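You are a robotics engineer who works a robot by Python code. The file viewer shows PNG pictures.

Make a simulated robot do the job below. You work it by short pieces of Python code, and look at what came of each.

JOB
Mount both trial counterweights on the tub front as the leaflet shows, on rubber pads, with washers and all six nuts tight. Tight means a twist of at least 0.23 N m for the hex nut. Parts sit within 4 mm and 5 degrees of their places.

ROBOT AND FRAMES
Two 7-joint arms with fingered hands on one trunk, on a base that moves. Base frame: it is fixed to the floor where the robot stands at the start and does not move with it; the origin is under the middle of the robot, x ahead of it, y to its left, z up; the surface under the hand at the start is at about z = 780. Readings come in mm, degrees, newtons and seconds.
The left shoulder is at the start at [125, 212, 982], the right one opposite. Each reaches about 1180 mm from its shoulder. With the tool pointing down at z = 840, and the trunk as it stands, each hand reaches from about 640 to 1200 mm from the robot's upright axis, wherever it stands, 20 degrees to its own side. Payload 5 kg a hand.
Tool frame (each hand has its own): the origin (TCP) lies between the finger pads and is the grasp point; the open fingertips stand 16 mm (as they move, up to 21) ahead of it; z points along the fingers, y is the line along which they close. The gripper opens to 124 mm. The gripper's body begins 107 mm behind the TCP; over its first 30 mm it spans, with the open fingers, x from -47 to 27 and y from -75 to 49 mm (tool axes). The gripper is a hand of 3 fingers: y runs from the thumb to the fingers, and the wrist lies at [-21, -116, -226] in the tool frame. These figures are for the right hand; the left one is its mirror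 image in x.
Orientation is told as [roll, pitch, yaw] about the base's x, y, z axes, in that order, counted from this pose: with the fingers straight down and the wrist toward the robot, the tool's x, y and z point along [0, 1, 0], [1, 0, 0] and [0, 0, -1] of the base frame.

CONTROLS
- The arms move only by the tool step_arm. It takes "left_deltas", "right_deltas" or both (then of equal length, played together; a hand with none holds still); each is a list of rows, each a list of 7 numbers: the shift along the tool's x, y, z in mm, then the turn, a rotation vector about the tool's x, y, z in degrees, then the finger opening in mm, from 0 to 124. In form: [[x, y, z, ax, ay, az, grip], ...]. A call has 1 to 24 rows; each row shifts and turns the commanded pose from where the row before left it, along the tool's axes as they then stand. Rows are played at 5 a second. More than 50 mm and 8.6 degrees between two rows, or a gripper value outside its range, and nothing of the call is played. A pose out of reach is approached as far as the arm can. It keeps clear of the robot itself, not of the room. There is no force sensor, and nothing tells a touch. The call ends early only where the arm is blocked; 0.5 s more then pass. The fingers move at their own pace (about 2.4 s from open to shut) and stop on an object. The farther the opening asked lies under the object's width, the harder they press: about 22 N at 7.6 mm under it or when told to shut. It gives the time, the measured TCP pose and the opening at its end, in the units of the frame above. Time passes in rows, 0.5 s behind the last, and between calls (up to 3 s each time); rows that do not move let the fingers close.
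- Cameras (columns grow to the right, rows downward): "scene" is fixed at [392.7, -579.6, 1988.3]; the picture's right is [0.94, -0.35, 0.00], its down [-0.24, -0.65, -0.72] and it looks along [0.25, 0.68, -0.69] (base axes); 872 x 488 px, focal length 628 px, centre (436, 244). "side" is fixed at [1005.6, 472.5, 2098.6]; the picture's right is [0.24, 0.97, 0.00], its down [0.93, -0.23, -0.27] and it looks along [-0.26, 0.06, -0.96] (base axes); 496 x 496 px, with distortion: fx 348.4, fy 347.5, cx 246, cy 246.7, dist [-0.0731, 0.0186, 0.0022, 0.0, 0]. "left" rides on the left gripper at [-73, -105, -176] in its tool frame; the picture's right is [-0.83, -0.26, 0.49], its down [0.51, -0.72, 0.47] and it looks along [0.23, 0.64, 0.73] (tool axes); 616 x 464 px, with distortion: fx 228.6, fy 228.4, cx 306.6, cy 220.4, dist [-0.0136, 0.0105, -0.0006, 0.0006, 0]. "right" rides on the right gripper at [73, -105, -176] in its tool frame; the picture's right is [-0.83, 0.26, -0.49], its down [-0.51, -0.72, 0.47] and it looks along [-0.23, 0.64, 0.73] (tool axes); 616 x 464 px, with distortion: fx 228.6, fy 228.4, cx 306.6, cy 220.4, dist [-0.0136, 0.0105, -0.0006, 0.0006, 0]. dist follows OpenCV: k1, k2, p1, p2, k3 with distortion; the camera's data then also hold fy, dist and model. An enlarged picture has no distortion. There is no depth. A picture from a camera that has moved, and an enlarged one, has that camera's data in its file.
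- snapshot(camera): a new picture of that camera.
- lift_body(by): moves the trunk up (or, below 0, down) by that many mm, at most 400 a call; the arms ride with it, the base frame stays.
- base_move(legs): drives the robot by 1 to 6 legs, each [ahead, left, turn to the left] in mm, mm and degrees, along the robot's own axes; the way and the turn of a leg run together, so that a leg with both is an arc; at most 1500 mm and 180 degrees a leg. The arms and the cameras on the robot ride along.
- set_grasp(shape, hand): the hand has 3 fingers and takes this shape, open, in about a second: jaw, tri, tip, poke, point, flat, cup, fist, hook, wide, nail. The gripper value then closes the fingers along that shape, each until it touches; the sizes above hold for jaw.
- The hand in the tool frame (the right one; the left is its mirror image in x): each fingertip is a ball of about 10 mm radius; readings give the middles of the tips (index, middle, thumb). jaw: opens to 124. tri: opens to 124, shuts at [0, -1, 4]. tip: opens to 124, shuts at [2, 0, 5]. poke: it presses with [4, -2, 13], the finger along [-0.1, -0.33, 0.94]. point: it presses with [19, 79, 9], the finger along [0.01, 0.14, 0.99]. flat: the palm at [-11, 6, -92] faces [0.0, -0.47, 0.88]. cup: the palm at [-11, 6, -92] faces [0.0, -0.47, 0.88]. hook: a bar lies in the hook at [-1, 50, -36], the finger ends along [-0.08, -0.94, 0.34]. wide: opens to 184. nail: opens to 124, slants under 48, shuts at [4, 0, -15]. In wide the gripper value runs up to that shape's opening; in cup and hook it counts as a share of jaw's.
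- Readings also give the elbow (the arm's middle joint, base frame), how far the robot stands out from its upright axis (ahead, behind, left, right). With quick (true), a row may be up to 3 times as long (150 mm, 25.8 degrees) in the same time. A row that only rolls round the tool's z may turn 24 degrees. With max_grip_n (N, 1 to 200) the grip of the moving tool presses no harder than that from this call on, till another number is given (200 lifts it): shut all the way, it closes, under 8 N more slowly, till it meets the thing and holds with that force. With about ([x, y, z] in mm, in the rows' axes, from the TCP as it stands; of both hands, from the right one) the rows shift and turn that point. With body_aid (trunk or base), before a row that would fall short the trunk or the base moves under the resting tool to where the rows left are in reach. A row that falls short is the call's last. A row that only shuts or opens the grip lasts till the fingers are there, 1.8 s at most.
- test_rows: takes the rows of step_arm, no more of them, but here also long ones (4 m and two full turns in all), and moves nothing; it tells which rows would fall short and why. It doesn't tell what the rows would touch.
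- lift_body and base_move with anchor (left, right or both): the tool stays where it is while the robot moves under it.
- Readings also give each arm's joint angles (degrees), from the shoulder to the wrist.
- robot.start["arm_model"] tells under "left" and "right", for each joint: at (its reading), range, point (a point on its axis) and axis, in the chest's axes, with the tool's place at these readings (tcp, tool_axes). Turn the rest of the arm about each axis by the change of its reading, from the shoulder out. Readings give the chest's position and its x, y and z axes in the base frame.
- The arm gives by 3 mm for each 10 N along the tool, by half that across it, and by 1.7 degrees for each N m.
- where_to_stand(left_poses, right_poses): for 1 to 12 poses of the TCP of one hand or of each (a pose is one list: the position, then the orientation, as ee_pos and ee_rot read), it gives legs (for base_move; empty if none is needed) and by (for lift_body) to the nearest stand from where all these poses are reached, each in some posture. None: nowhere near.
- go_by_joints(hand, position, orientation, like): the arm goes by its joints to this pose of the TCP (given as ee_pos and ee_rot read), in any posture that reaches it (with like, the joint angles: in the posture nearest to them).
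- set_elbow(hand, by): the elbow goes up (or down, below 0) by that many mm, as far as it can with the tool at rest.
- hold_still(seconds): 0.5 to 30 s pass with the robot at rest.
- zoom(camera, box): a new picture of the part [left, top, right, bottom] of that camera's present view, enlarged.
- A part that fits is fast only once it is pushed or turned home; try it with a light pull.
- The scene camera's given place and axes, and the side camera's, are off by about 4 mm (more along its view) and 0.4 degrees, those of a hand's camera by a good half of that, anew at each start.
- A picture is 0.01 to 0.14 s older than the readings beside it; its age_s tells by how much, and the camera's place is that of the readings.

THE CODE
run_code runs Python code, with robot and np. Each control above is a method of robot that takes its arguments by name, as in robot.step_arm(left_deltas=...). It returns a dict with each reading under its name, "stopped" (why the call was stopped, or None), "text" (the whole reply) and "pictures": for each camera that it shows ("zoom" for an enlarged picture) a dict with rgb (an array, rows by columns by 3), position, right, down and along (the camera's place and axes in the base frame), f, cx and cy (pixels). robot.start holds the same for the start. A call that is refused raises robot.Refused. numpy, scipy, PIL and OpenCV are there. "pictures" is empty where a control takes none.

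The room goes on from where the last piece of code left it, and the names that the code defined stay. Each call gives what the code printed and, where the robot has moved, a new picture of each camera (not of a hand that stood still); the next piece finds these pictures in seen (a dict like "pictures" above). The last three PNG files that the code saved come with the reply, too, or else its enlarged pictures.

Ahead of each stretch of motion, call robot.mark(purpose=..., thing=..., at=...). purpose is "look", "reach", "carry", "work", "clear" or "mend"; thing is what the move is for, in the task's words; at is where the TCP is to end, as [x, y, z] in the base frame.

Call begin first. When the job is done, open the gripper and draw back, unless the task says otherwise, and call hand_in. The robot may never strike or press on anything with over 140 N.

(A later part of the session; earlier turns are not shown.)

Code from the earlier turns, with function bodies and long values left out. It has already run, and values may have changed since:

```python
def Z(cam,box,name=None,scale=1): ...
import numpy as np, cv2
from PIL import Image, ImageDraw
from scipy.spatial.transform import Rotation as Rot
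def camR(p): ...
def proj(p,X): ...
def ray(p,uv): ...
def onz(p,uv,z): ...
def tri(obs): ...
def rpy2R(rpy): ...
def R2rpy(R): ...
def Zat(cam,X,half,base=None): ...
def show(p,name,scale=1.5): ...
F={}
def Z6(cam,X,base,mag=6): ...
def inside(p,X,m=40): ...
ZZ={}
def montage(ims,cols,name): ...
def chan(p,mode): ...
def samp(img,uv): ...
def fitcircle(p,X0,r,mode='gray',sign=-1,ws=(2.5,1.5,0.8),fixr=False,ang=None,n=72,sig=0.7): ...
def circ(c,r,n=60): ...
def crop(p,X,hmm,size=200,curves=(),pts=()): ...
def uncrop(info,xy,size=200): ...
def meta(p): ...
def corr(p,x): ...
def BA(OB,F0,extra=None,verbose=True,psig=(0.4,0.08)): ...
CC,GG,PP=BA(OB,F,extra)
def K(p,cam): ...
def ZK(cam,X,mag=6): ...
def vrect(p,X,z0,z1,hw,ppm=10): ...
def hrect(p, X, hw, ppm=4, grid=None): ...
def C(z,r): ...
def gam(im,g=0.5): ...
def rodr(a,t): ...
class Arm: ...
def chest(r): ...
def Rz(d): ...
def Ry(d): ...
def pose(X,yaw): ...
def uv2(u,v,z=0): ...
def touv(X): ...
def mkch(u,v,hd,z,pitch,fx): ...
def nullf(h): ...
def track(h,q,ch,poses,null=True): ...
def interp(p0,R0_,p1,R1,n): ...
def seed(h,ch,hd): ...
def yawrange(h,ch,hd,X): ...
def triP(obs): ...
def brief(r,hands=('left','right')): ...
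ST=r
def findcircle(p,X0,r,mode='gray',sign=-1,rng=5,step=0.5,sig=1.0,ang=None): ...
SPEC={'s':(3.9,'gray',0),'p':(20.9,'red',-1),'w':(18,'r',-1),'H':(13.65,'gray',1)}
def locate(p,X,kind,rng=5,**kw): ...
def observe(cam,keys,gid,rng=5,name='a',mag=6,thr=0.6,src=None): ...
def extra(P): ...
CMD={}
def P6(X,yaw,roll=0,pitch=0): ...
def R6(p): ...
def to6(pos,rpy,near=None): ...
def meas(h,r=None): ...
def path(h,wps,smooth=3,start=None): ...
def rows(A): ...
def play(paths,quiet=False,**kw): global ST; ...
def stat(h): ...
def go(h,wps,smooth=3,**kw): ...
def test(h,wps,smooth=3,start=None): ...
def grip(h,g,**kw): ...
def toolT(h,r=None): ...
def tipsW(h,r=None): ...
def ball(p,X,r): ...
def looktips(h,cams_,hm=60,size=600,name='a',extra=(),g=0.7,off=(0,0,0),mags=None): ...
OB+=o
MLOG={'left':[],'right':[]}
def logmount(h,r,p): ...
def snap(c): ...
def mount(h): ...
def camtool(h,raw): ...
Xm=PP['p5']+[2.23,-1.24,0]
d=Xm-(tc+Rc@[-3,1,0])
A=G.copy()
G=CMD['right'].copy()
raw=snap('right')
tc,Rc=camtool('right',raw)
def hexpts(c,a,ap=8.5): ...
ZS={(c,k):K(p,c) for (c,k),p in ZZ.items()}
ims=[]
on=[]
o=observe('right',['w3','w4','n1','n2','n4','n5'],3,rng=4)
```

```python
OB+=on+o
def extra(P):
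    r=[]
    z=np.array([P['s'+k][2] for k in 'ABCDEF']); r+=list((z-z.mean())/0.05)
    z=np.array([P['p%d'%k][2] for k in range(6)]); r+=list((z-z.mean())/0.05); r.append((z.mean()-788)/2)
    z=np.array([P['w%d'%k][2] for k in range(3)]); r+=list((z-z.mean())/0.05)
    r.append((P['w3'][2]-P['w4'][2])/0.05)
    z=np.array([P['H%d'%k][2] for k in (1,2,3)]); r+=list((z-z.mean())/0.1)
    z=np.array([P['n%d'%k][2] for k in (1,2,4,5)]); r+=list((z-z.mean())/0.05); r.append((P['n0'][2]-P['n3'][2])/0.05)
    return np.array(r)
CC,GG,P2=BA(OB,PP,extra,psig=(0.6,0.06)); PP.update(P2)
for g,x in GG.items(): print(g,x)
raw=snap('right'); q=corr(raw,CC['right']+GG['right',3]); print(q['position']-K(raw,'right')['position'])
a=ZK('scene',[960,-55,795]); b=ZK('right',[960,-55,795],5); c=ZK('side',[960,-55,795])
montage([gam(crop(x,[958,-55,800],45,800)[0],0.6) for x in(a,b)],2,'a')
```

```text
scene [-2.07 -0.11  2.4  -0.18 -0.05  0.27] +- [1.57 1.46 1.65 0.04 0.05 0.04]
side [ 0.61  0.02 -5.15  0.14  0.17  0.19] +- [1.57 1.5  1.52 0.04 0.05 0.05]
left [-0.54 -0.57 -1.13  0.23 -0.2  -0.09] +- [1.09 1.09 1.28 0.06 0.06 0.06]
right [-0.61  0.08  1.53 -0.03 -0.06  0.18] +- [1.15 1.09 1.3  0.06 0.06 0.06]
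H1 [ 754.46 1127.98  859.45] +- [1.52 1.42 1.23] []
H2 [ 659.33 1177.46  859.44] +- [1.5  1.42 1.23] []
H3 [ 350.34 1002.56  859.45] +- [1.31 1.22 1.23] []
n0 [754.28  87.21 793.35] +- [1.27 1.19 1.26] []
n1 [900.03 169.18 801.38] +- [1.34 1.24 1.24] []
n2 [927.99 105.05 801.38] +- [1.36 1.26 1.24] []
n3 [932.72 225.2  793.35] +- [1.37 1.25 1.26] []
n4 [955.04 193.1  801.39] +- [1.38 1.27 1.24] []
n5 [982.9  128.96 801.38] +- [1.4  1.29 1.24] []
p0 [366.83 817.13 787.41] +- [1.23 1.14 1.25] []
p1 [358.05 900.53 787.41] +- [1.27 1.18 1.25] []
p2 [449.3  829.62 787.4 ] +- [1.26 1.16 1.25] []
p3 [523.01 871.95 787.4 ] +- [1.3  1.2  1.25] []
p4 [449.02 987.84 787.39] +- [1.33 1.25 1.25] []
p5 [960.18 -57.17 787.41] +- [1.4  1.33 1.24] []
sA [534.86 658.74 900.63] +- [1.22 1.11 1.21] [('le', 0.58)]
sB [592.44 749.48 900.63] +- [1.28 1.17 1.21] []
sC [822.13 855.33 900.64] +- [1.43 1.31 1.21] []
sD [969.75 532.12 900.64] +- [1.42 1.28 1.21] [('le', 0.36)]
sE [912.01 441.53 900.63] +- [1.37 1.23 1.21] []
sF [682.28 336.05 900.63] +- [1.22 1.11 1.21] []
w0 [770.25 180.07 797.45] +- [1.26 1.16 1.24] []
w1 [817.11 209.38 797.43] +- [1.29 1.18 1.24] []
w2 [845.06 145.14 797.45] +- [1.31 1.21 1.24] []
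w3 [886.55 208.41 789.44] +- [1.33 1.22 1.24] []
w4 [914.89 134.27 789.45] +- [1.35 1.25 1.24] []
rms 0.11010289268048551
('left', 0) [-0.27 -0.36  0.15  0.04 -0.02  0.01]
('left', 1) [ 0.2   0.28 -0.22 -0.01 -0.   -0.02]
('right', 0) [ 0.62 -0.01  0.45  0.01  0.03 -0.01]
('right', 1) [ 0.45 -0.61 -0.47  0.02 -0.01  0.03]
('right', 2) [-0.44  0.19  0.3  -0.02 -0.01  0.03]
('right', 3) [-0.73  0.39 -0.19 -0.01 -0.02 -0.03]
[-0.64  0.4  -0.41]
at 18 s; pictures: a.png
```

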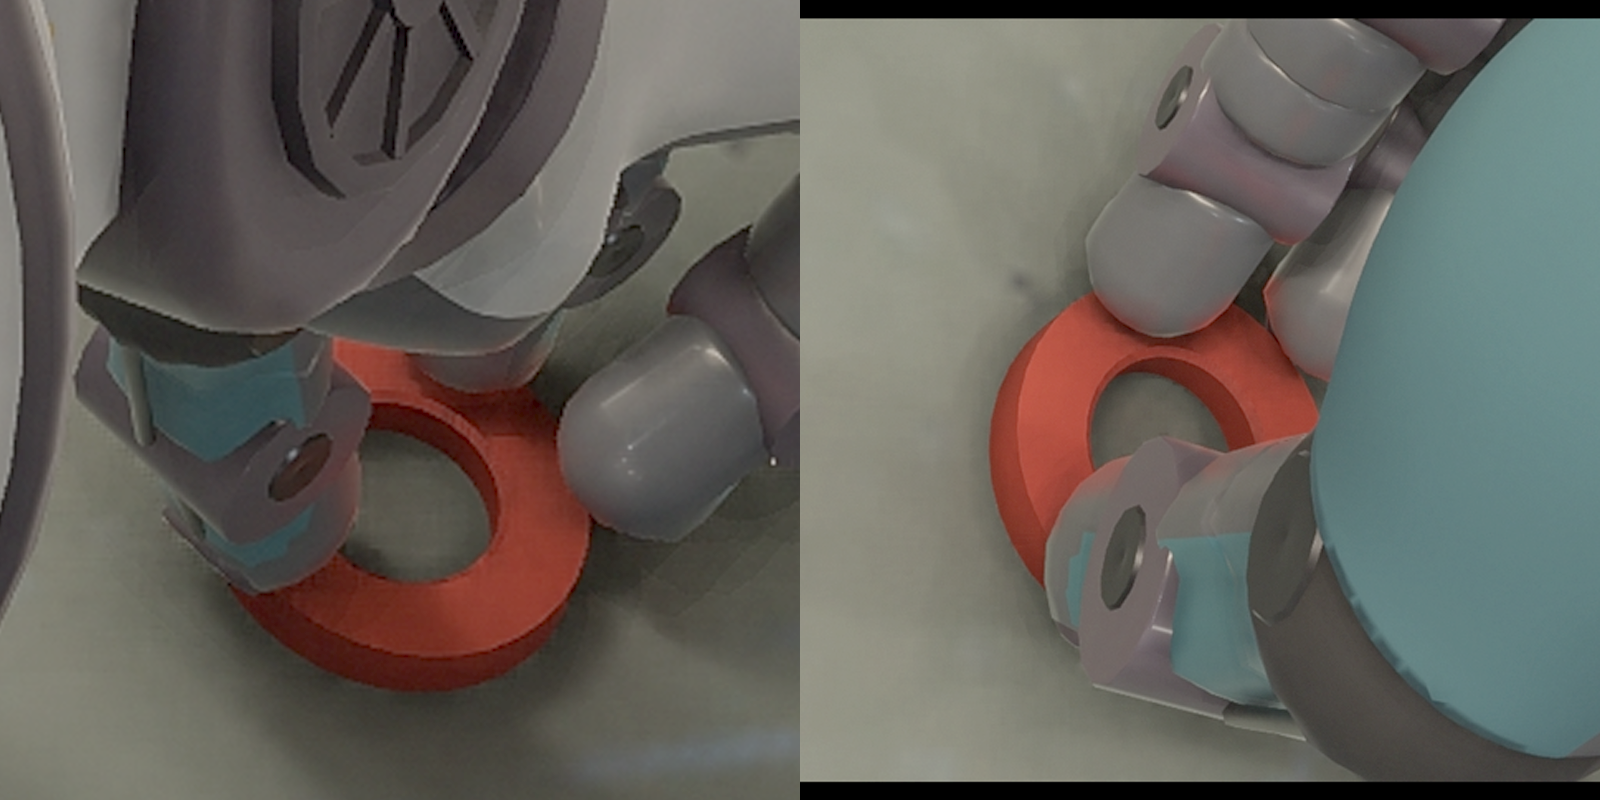

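```python
G=CMD['right'].copy(); G[2]=806
G2=G.copy(); G2[2]=830; G2[0]-=8
robot.mark(purpose='mend',thing='rubber pad',at=[float(v) for v in G2[:3]])
go('right',[(G,20,7),(G2,50,12)])
r=robot.set_grasp(shape='nail',hand='right'); ST=r; print(r['text']); CMD['right'][6]=r['right_grip_width']
looktips('right',['right','scene','side'],85,550)
```

```text
t 19.8 right at [953.8  -54.2  832.8    0.2    0.02   5.  ] err [ 1.62 -1.05  2.8   0.2   0.02  0.  ] grip 44.0 tips [[8.8, 32.6, 4.6], [-16.3, 33.2, 5.3], [-0.4, -33.8, 3.9]] q [81.3, 85.5, -84.5, 84.8, 68.4, -30.2, 33.3] elbow [461.6, -206.2, 1253.5]
t: 20.7
left_ee_pos: [228.8, 1032.0, 1126.5]
left_ee_rot: [0.0, 0.0, 23.6]
left_grip_width: 123.8
left_shape: jaw
left_fingertips: [[-9.4, 70.7, 3.9], [16.2, 70.4, 5.0], [0.0, -72.2, 2.3]]
left_joint angles: [-12.5, 58.2, 66.1, 133.8, 77.3, -90.2, 13.9]
left_elbow: [-237.0, 932.7, 1094.5]
right_ee_pos: [953.8, -54.2, 832.6]
right_ee_rot: [0.2, 0.1, 5.0]
right_grip_width: 116.1
right_shape: nail
right_fingertips: [[-0.1, 69.7, 3.7], [-12.9, -4.2, -51.7], [-0.1, -70.8, 2.1]]
right_joint angles: [81.3, 85.5, -84.5, 84.8, 68.4, -30.2, 33.3]
right_elbow: [461.6, -206.2, 1253.5]
trunk travel left (down, up): [-476.0, 87.0]
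robot x, y, heading: [69.8, 369.6, 23.9]
stands out: [717.0, 260.0, 716.0, 819.0]
chest position: [108.8, 388.2, 1293.7]
chest axes: [[0.8444, 0.3704, -0.387], [-0.4017, 0.9158, 0.0], [0.3544, 0.1555, 0.9221]]
at 21 s; pictures: scene, right, side, a.png
```

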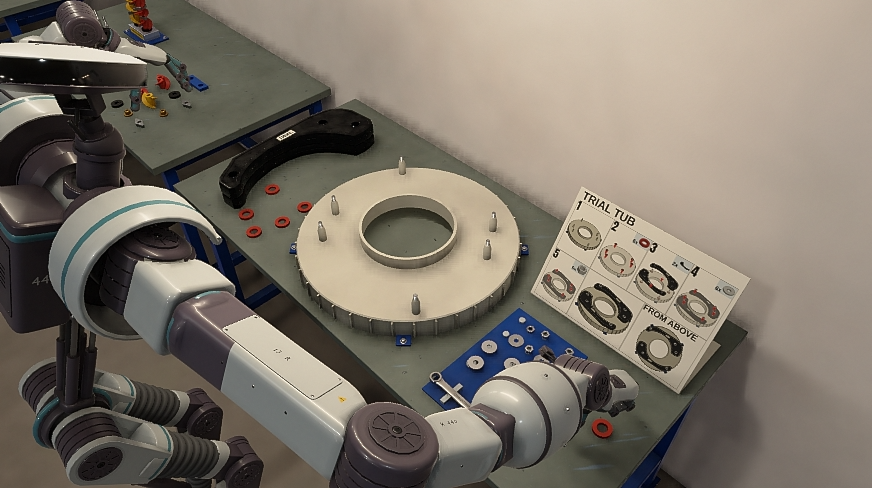

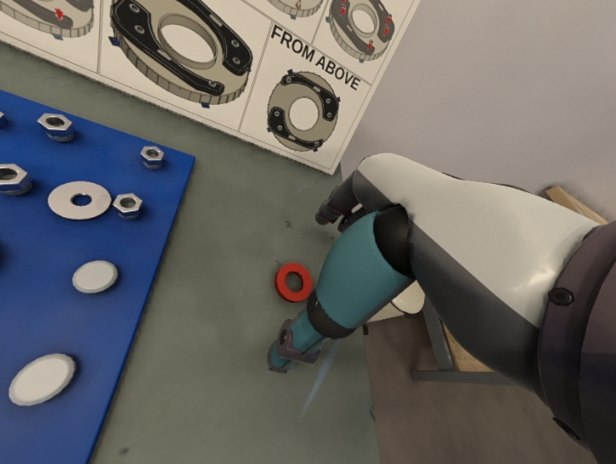

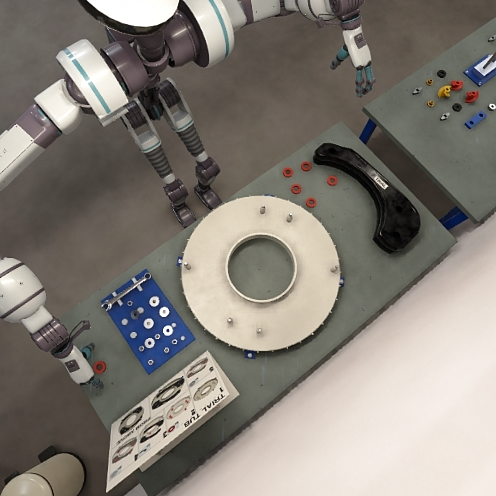

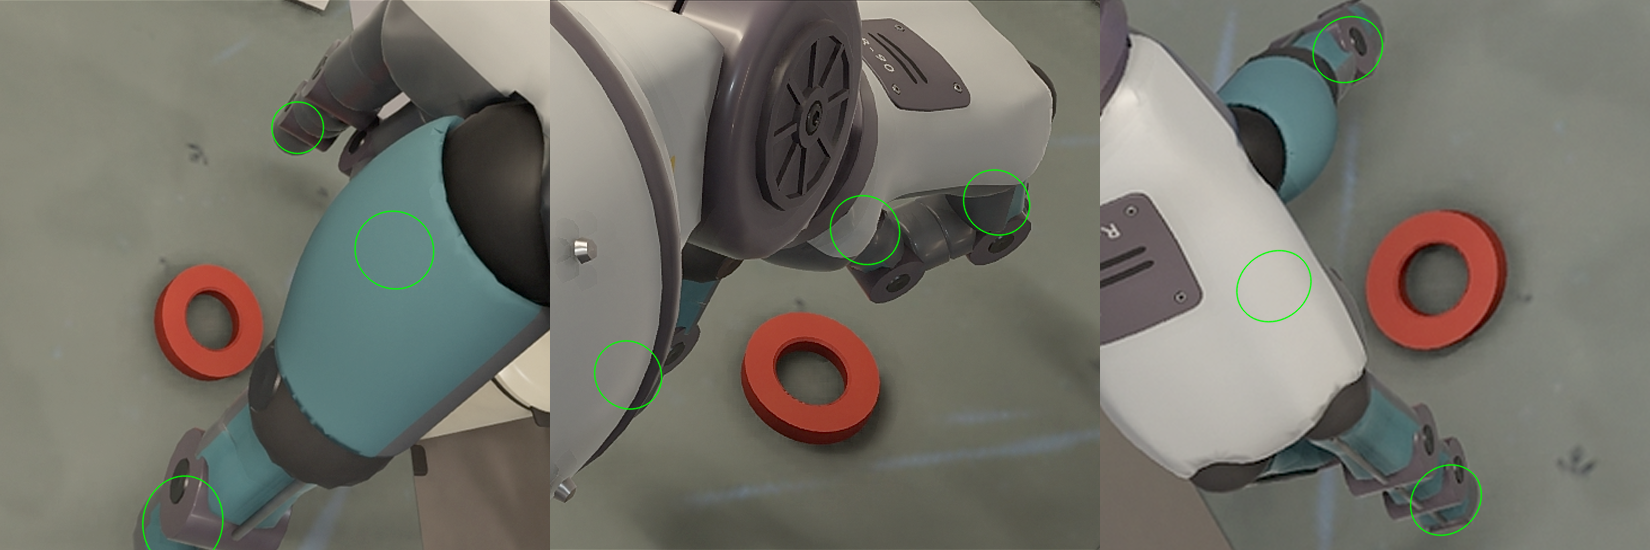

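```python
def seeh(h,X,kind,rng=6,name=None,**kw):
    raw=snap(h); base=K(raw,h)
    d=(X-base['position'])@camR(base)[2]
    m=min(6,max(1.2,d*0.7/(SPEC[kind][0]+rng+4)))
    p=K(Z6(h,X,base,m),h)
    c,r,e,fr=locate(p,X,kind,rng,**kw)
    tc,Rc=camtool(h,raw)
    im=crop(p,c,SPEC[kind][0]*1.4+10,500,curves=[circ(c,r)])[0]
    if name: Image.fromarray(im).save(name+'.png')
    return dict(c=c,r=r,fr=fr,tc=tc,Rc=Rc,p=p,im=im)
def seef(cam,X,kind,rng=4,**kw):
    p=ZK(cam,X); c,r,e,fr=locate(p,X,kind,rng,**kw)
    return dict(c=c,r=r,fr=fr,p=p,im=crop(p,c,SPEC[kind][0]*1.4+10,500,curves=[circ(c,r)])[0])
X=PP['p5']+[-10,0,0]
a=seef('side',X,'p',12); b=seef('scene',a['c'],'p',3); s=seeh('right',a['c'],'p')
for q in(a,b,s): print(q['c'],q['r'],q['fr'])
print(s['tc'])
P5=a['c']
d=s['c']-(s['tc']+s['Rc']@[0,0,0]); print(d)
G=CMD['right'].copy(); G[:2]+=d[:2]; G[2]-=15
robot.mark(purpose='reach',thing='rubber pad',at=[float(G[0]),float(G[1]),795.])
go('right',[(G,52,20,8,5)],smooth=1)
raw=snap('right'); logmount('right',ST,raw); print(camtool('right',raw)[0])
looktips('right',['right','scene','side'],55,600)
```

```text
[956.88 -60.84 787.41] 21.009033923455366 0.8472222222222222
[956.79 -60.92 787.41] 20.966174493339153 0.9722222222222222
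[957.3  -60.92 787.41] 20.91581583362285 1.0
[954.32 -54.06 831.15]
[  2.98  -6.86 -43.74]
t 22.4 right at [955.3  -60.4  817.1    0.19   0.12   5.  ] err [ 0.14 -0.39  2.1   0.19  0.12 -0.  ] grip 54.6 tips [[0.9, 38.2, -5.7], [-13.6, -4.0, -56.1], [2.2, -37.1, -11.8]] q [80.2, 84.5, -84.8, 82.8, 69.4, -28.5, 32.2] elbow [464.1, -206.3, 1245.2]
[956.61 -60.11 816.85]
at 22 s; pictures: scene, right, side, a.png
```

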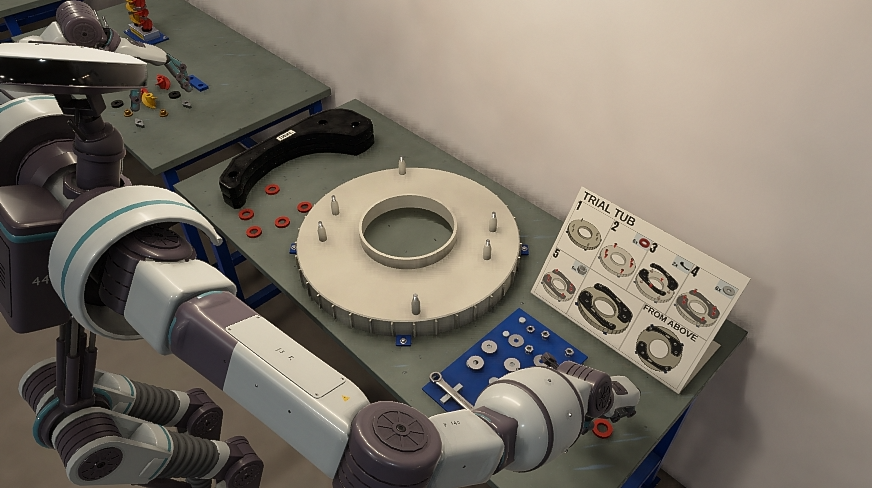

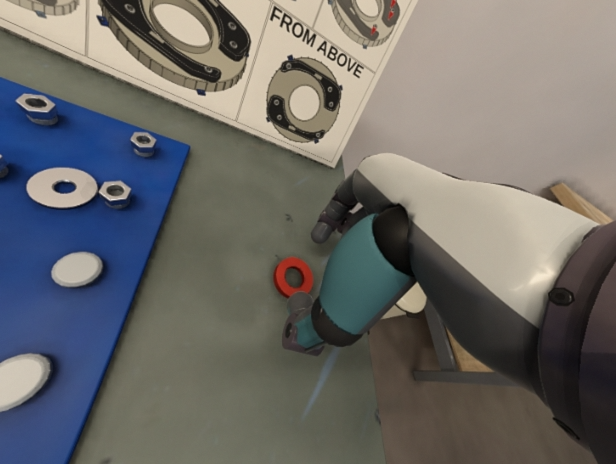

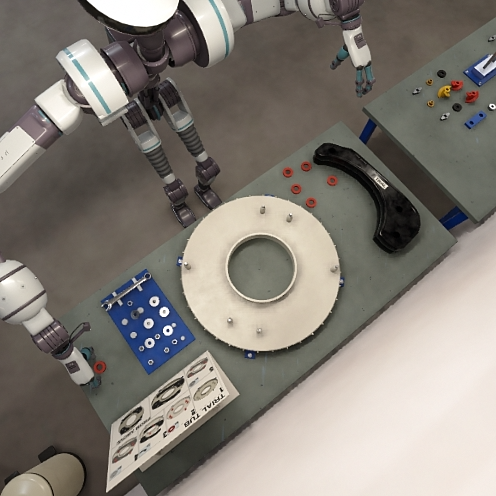

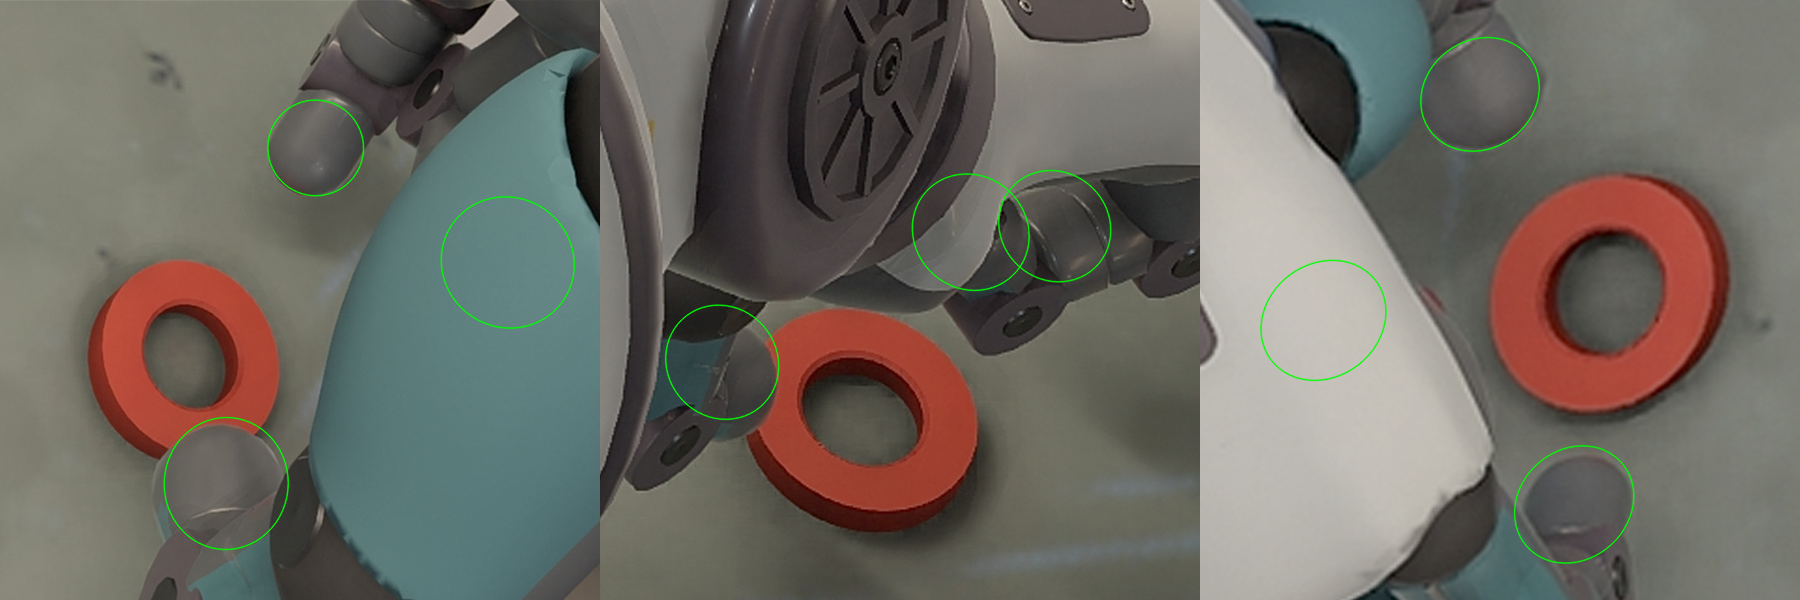

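```python
G=CMD['right'].copy(); G[2]=790; G[0]+=1; G[1]-=1.5
go('right',[(G,48,8)],smooth=2)
raw=snap('right'); logmount('right',ST,raw); print(camtool('right',raw)[0])
s=seeh('right',P5,'p'); print(s['c'],s['r'],s['fr'],s['Rc'].T@(s['c']-s['tc']))
looktips('right',['right','scene','side'],45,600,g=0.6)
```

```text
t 23.7 right at [957.7  -62.6  790.5    0.19   0.12   5.  ] err [ 1.54 -1.09  0.5   0.19  0.12 -0.  ] grip 49.0 tips [[3.1, 33.4, -14.1], [-13.6, -4.1, -57.5], [3.2, -35.0, -15.3]] q [78.3, 82.9, -85.3, 80.6, 68.8, -26.1, 32.9] elbow [472.7, -196.1, 1234.3]
[958.4  -61.21 790.44]
[957.78 -59.9  787.41] 20.779952661742428 0.8472222222222222 [ 1.34 -0.51  3.04]
at 24 s; pictures: scene, right, side, a.png
```

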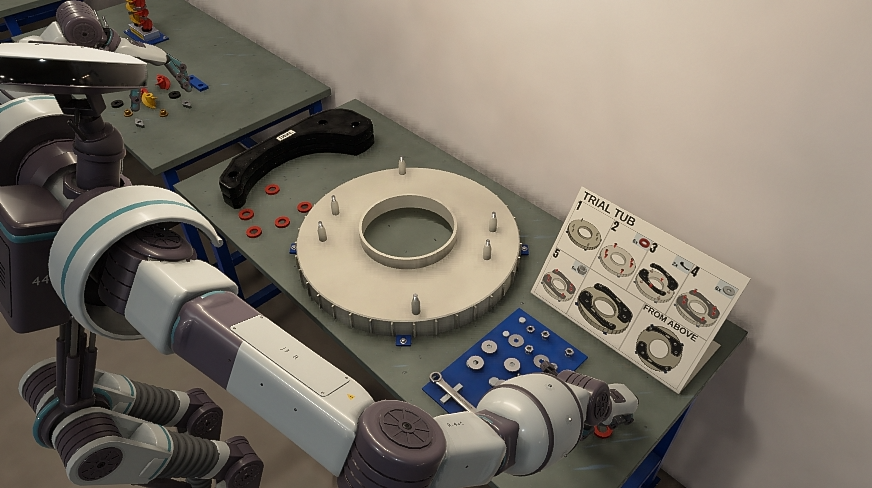

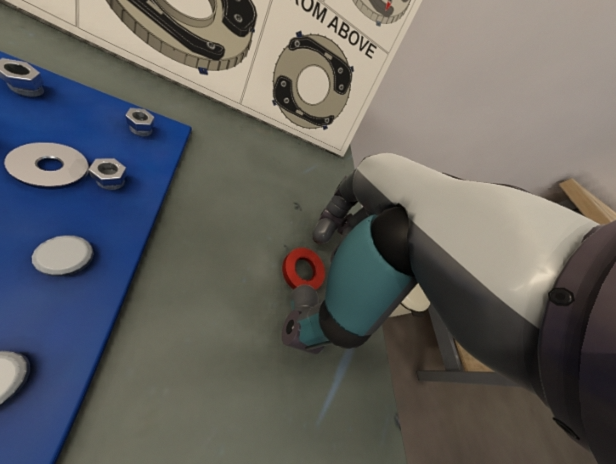

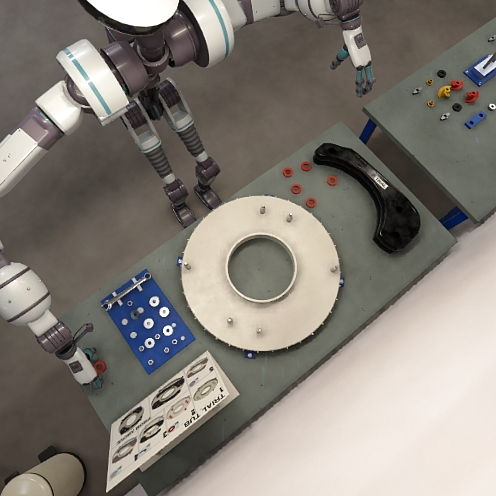

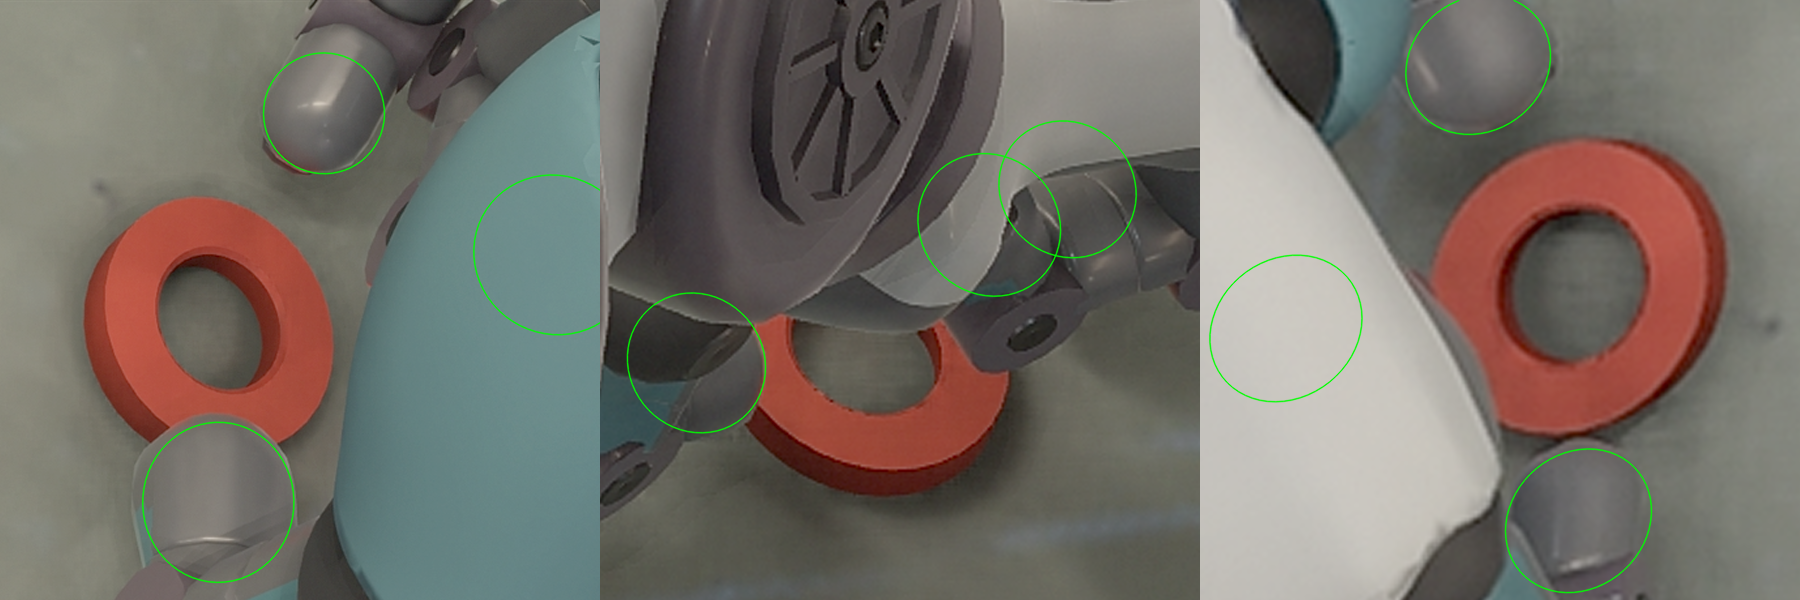

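```python
G=CMD['right'].copy(); G[:3]+=R6(G)@[-2.3,0.8,0]; A=G.copy(); A[2]=784; G[2]=775.5
go('right',[(A,48,6),(G,48,4)],smooth=2)
raw=snap('right'); logmount('right',ST,raw); print(camtool('right',raw)[0])
s=seeh('right',P5,'p'); print(s['c'],s['r'],s['fr'],s['Rc'].T@(s['c']-s['tc']))
looktips('right',['right','scene','side'],45,600,g=0.6)
```

```text
t 25.2 right at [958.7  -63.5  776.1    0.19   0.12   5.  ] err [ 1.55  0.23  0.6   0.19  0.12 -0.  ] grip 48.6 tips [[3.1, 33.4, -14.1], [-13.6, -4.1, -57.5], [3.2, -35.0, -15.3]] q [77.3, 82.0, -85.5, 79.3, 68.7, -24.7, 33.0] elbow [475.6, -194.3, 1230.0]
[957.39 -63.07 776.82]
[956.36 -60.41 787.41] 20.905859256182982 0.8194444444444444 [  2.75  -0.82 -10.58]
at 25 s; pictures: scene, right, side, a.png
```

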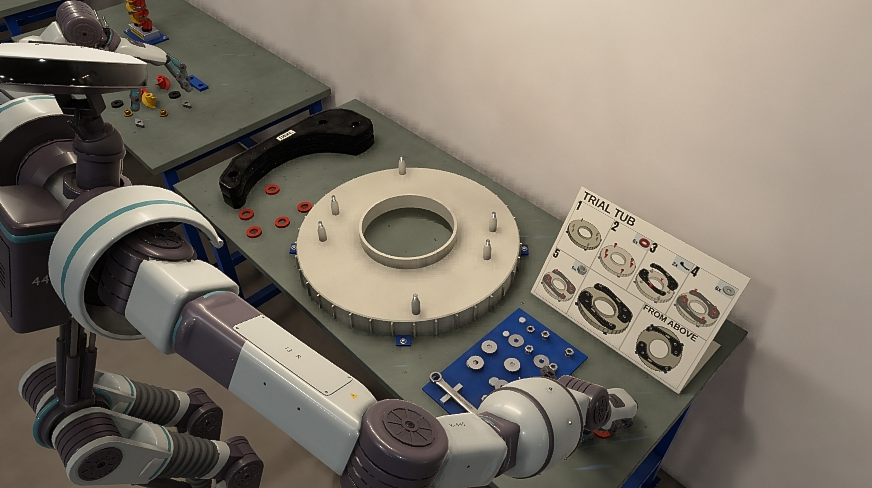

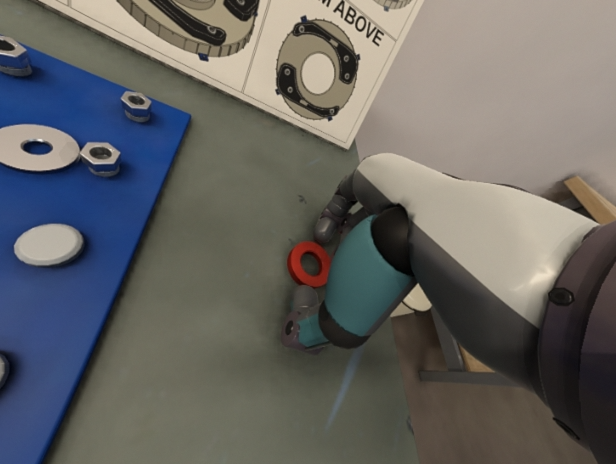

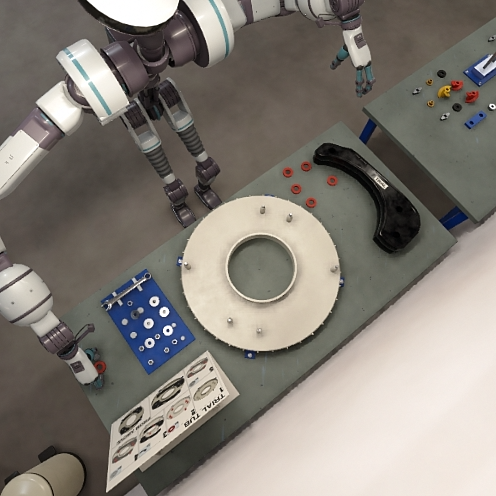

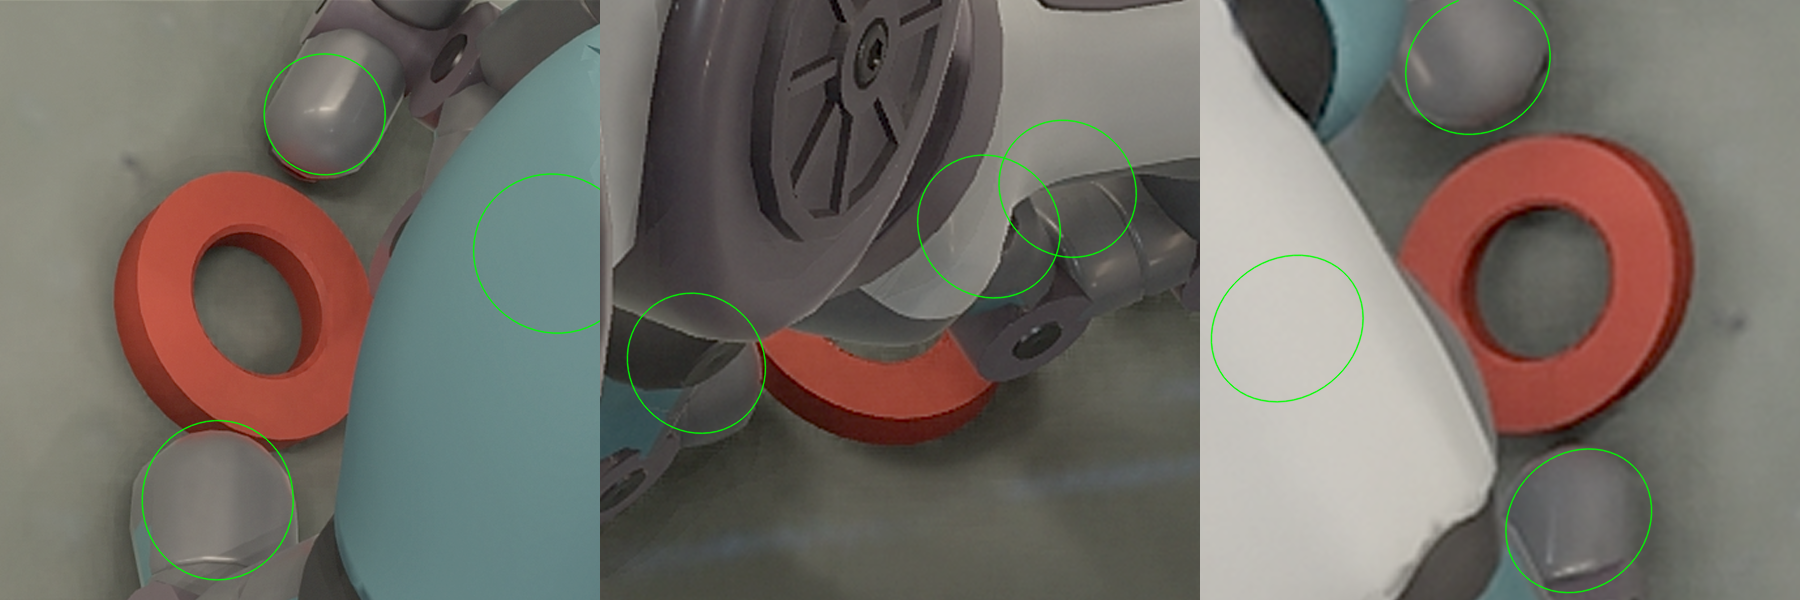

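```python
G=CMD['right'].copy(); G[2]=772.5
go('right',[(G,48,3)],smooth=1)
raw=snap('right'); logmount('right',ST,raw); print(camtool('right',raw)[0])
s=seeh('right',P5,'p'); print(s['c'],s['r'],s['fr'],s['Rc'].T@(s['c']-s['tc']))
```

```text
t 25.8 right at [957.9  -63.5  774.8    0.21  -0.08   5.  ] err [ 0.75  0.23  2.3   0.21 -0.08  0.  ] grip 48.6 tips [[3.3, 35.3, -14.9], [-13.6, -4.1, -57.5], [3.2, -35.0, -15.3]] q [77.1, 82.0, -85.5, 79.3, 68.2, -24.4, 33.5] elbow [475.6, -194.3, 1230.0]
[957.13 -64.01 774.48]
[954.77 -60.79 787.41] 20.71627614715636 0.8194444444444444 [  3.43  -2.06 -12.93]
at 26 s; pictures: scene, side, 237_zoom.png
```

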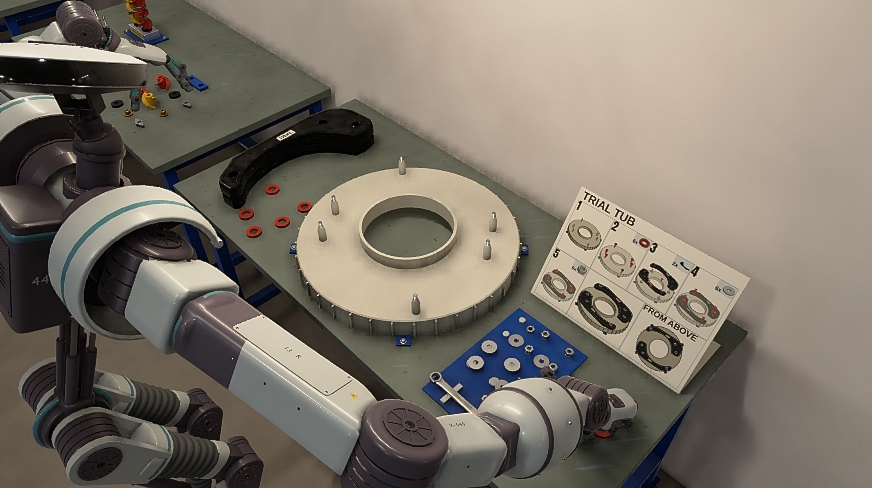

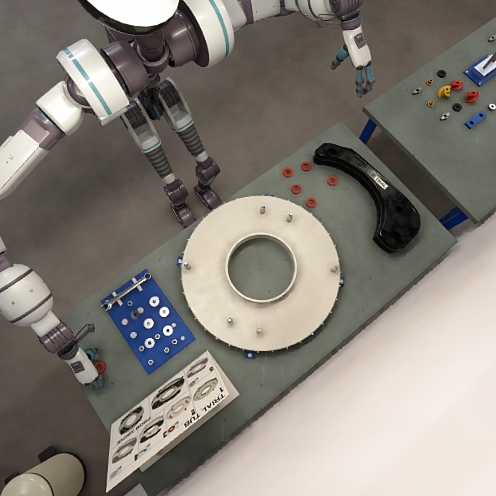

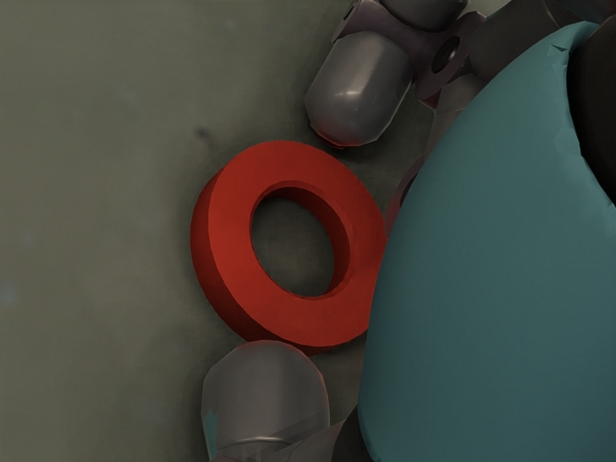

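```python
grip('right',0,max_grip_n=6)
looktips('right',['right','scene','side'],45,600,g=0.6)
```

```text
t 27.3 right at [956.3  -64.3  776.     0.19   0.12   5.  ] err [-0.85 -0.57  3.5   0.19  0.12 -0.  ] grip 34.9 tips [[4.2, 26.4, -14.6], [-13.4, -4.5, -63.4], [2.7, -29.4, -17.3]] q [77.1, 82.0, -85.5, 79.3, 68.3, -24.6, 33.4] elbow [475.6, -194.3, 1230.0]
at 27 s; pictures: scene, right, side, a.png
```

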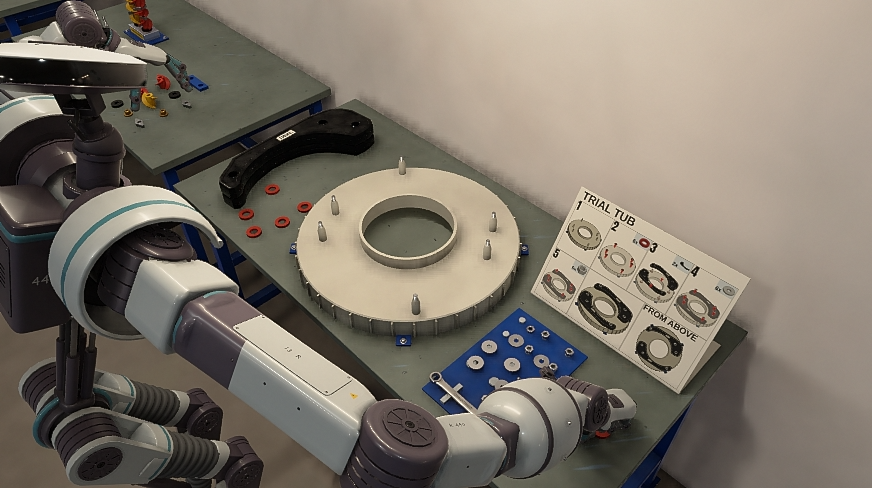

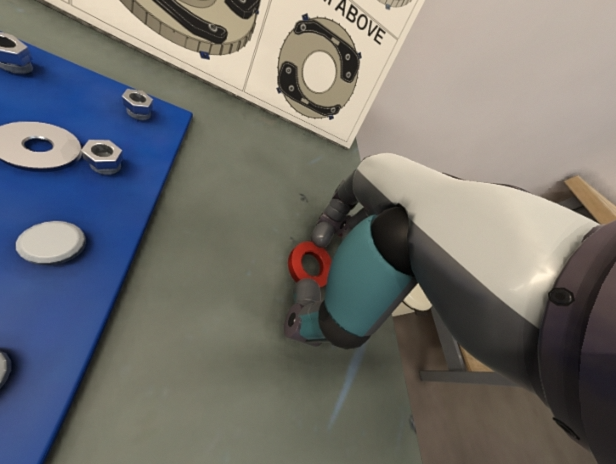

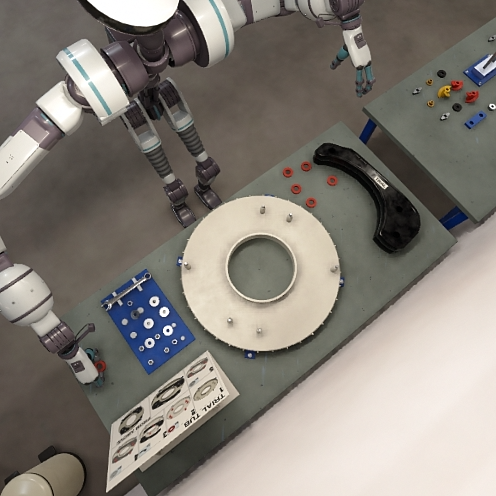

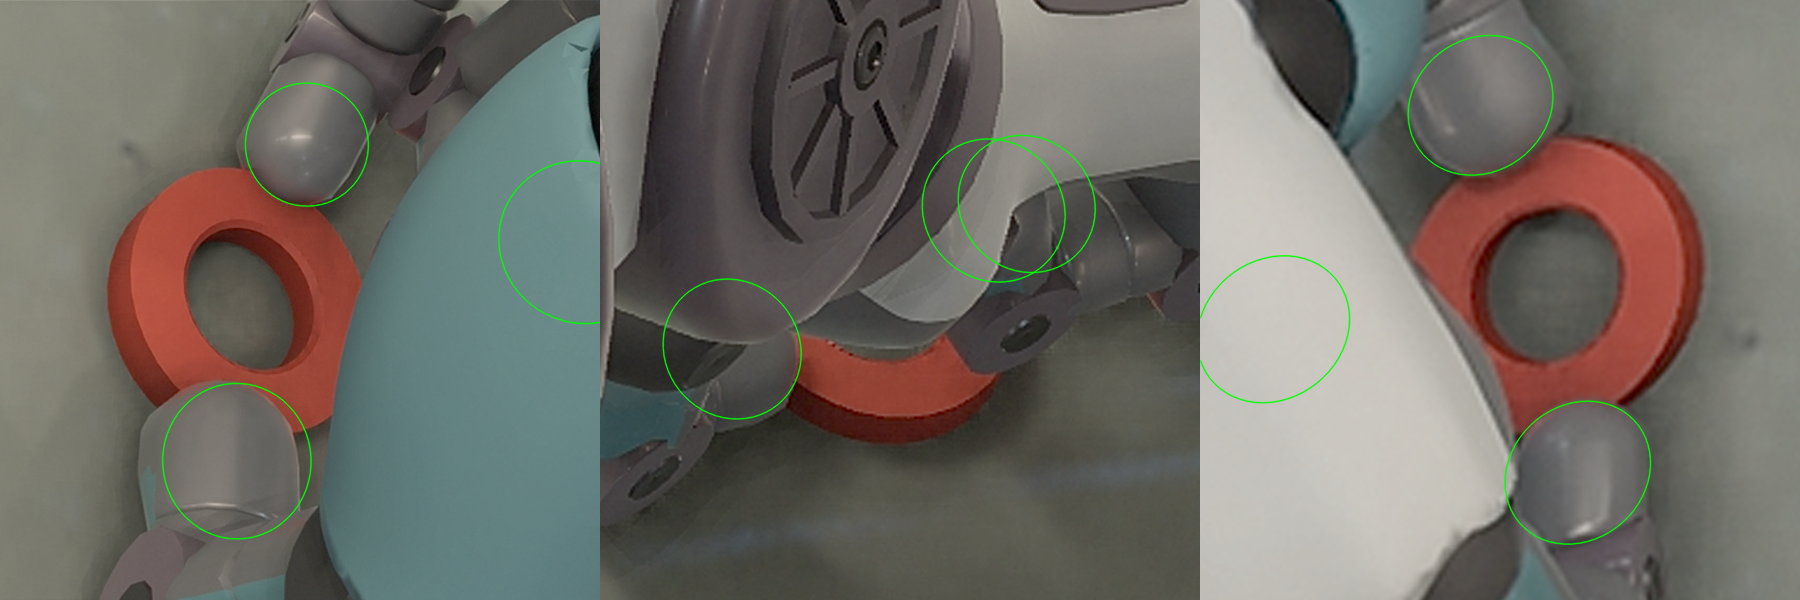

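```python
G=CMD['right'].copy(); G[2]+=40
XF=PP['sF']
robot.mark(purpose='carry',thing='rubber pad',at=[float(XF[0]),float(XF[1]),860.])
go('right',[(G,0,8)],smooth=2)
looktips('right',['right','scene','side'],45,600,g=0.6)
```

```text
t 28.9 right at [957.5  -63.2  815.3    0.2    0.02   5.  ] err [0.35 0.53 2.8  0.2  0.02 0.  ] grip 33.9 tips [[4.1, 25.6, -15.1], [-13.0, -3.3, -71.2], [2.7, -29.8, -16.0]] q [78.7, 84.4, -83.2, 82.2, 69.8, -28.4, 31.5] elbow [468.9, -204.2, 1241.7]
at 29 s; pictures: scene, right, side, a.png
```

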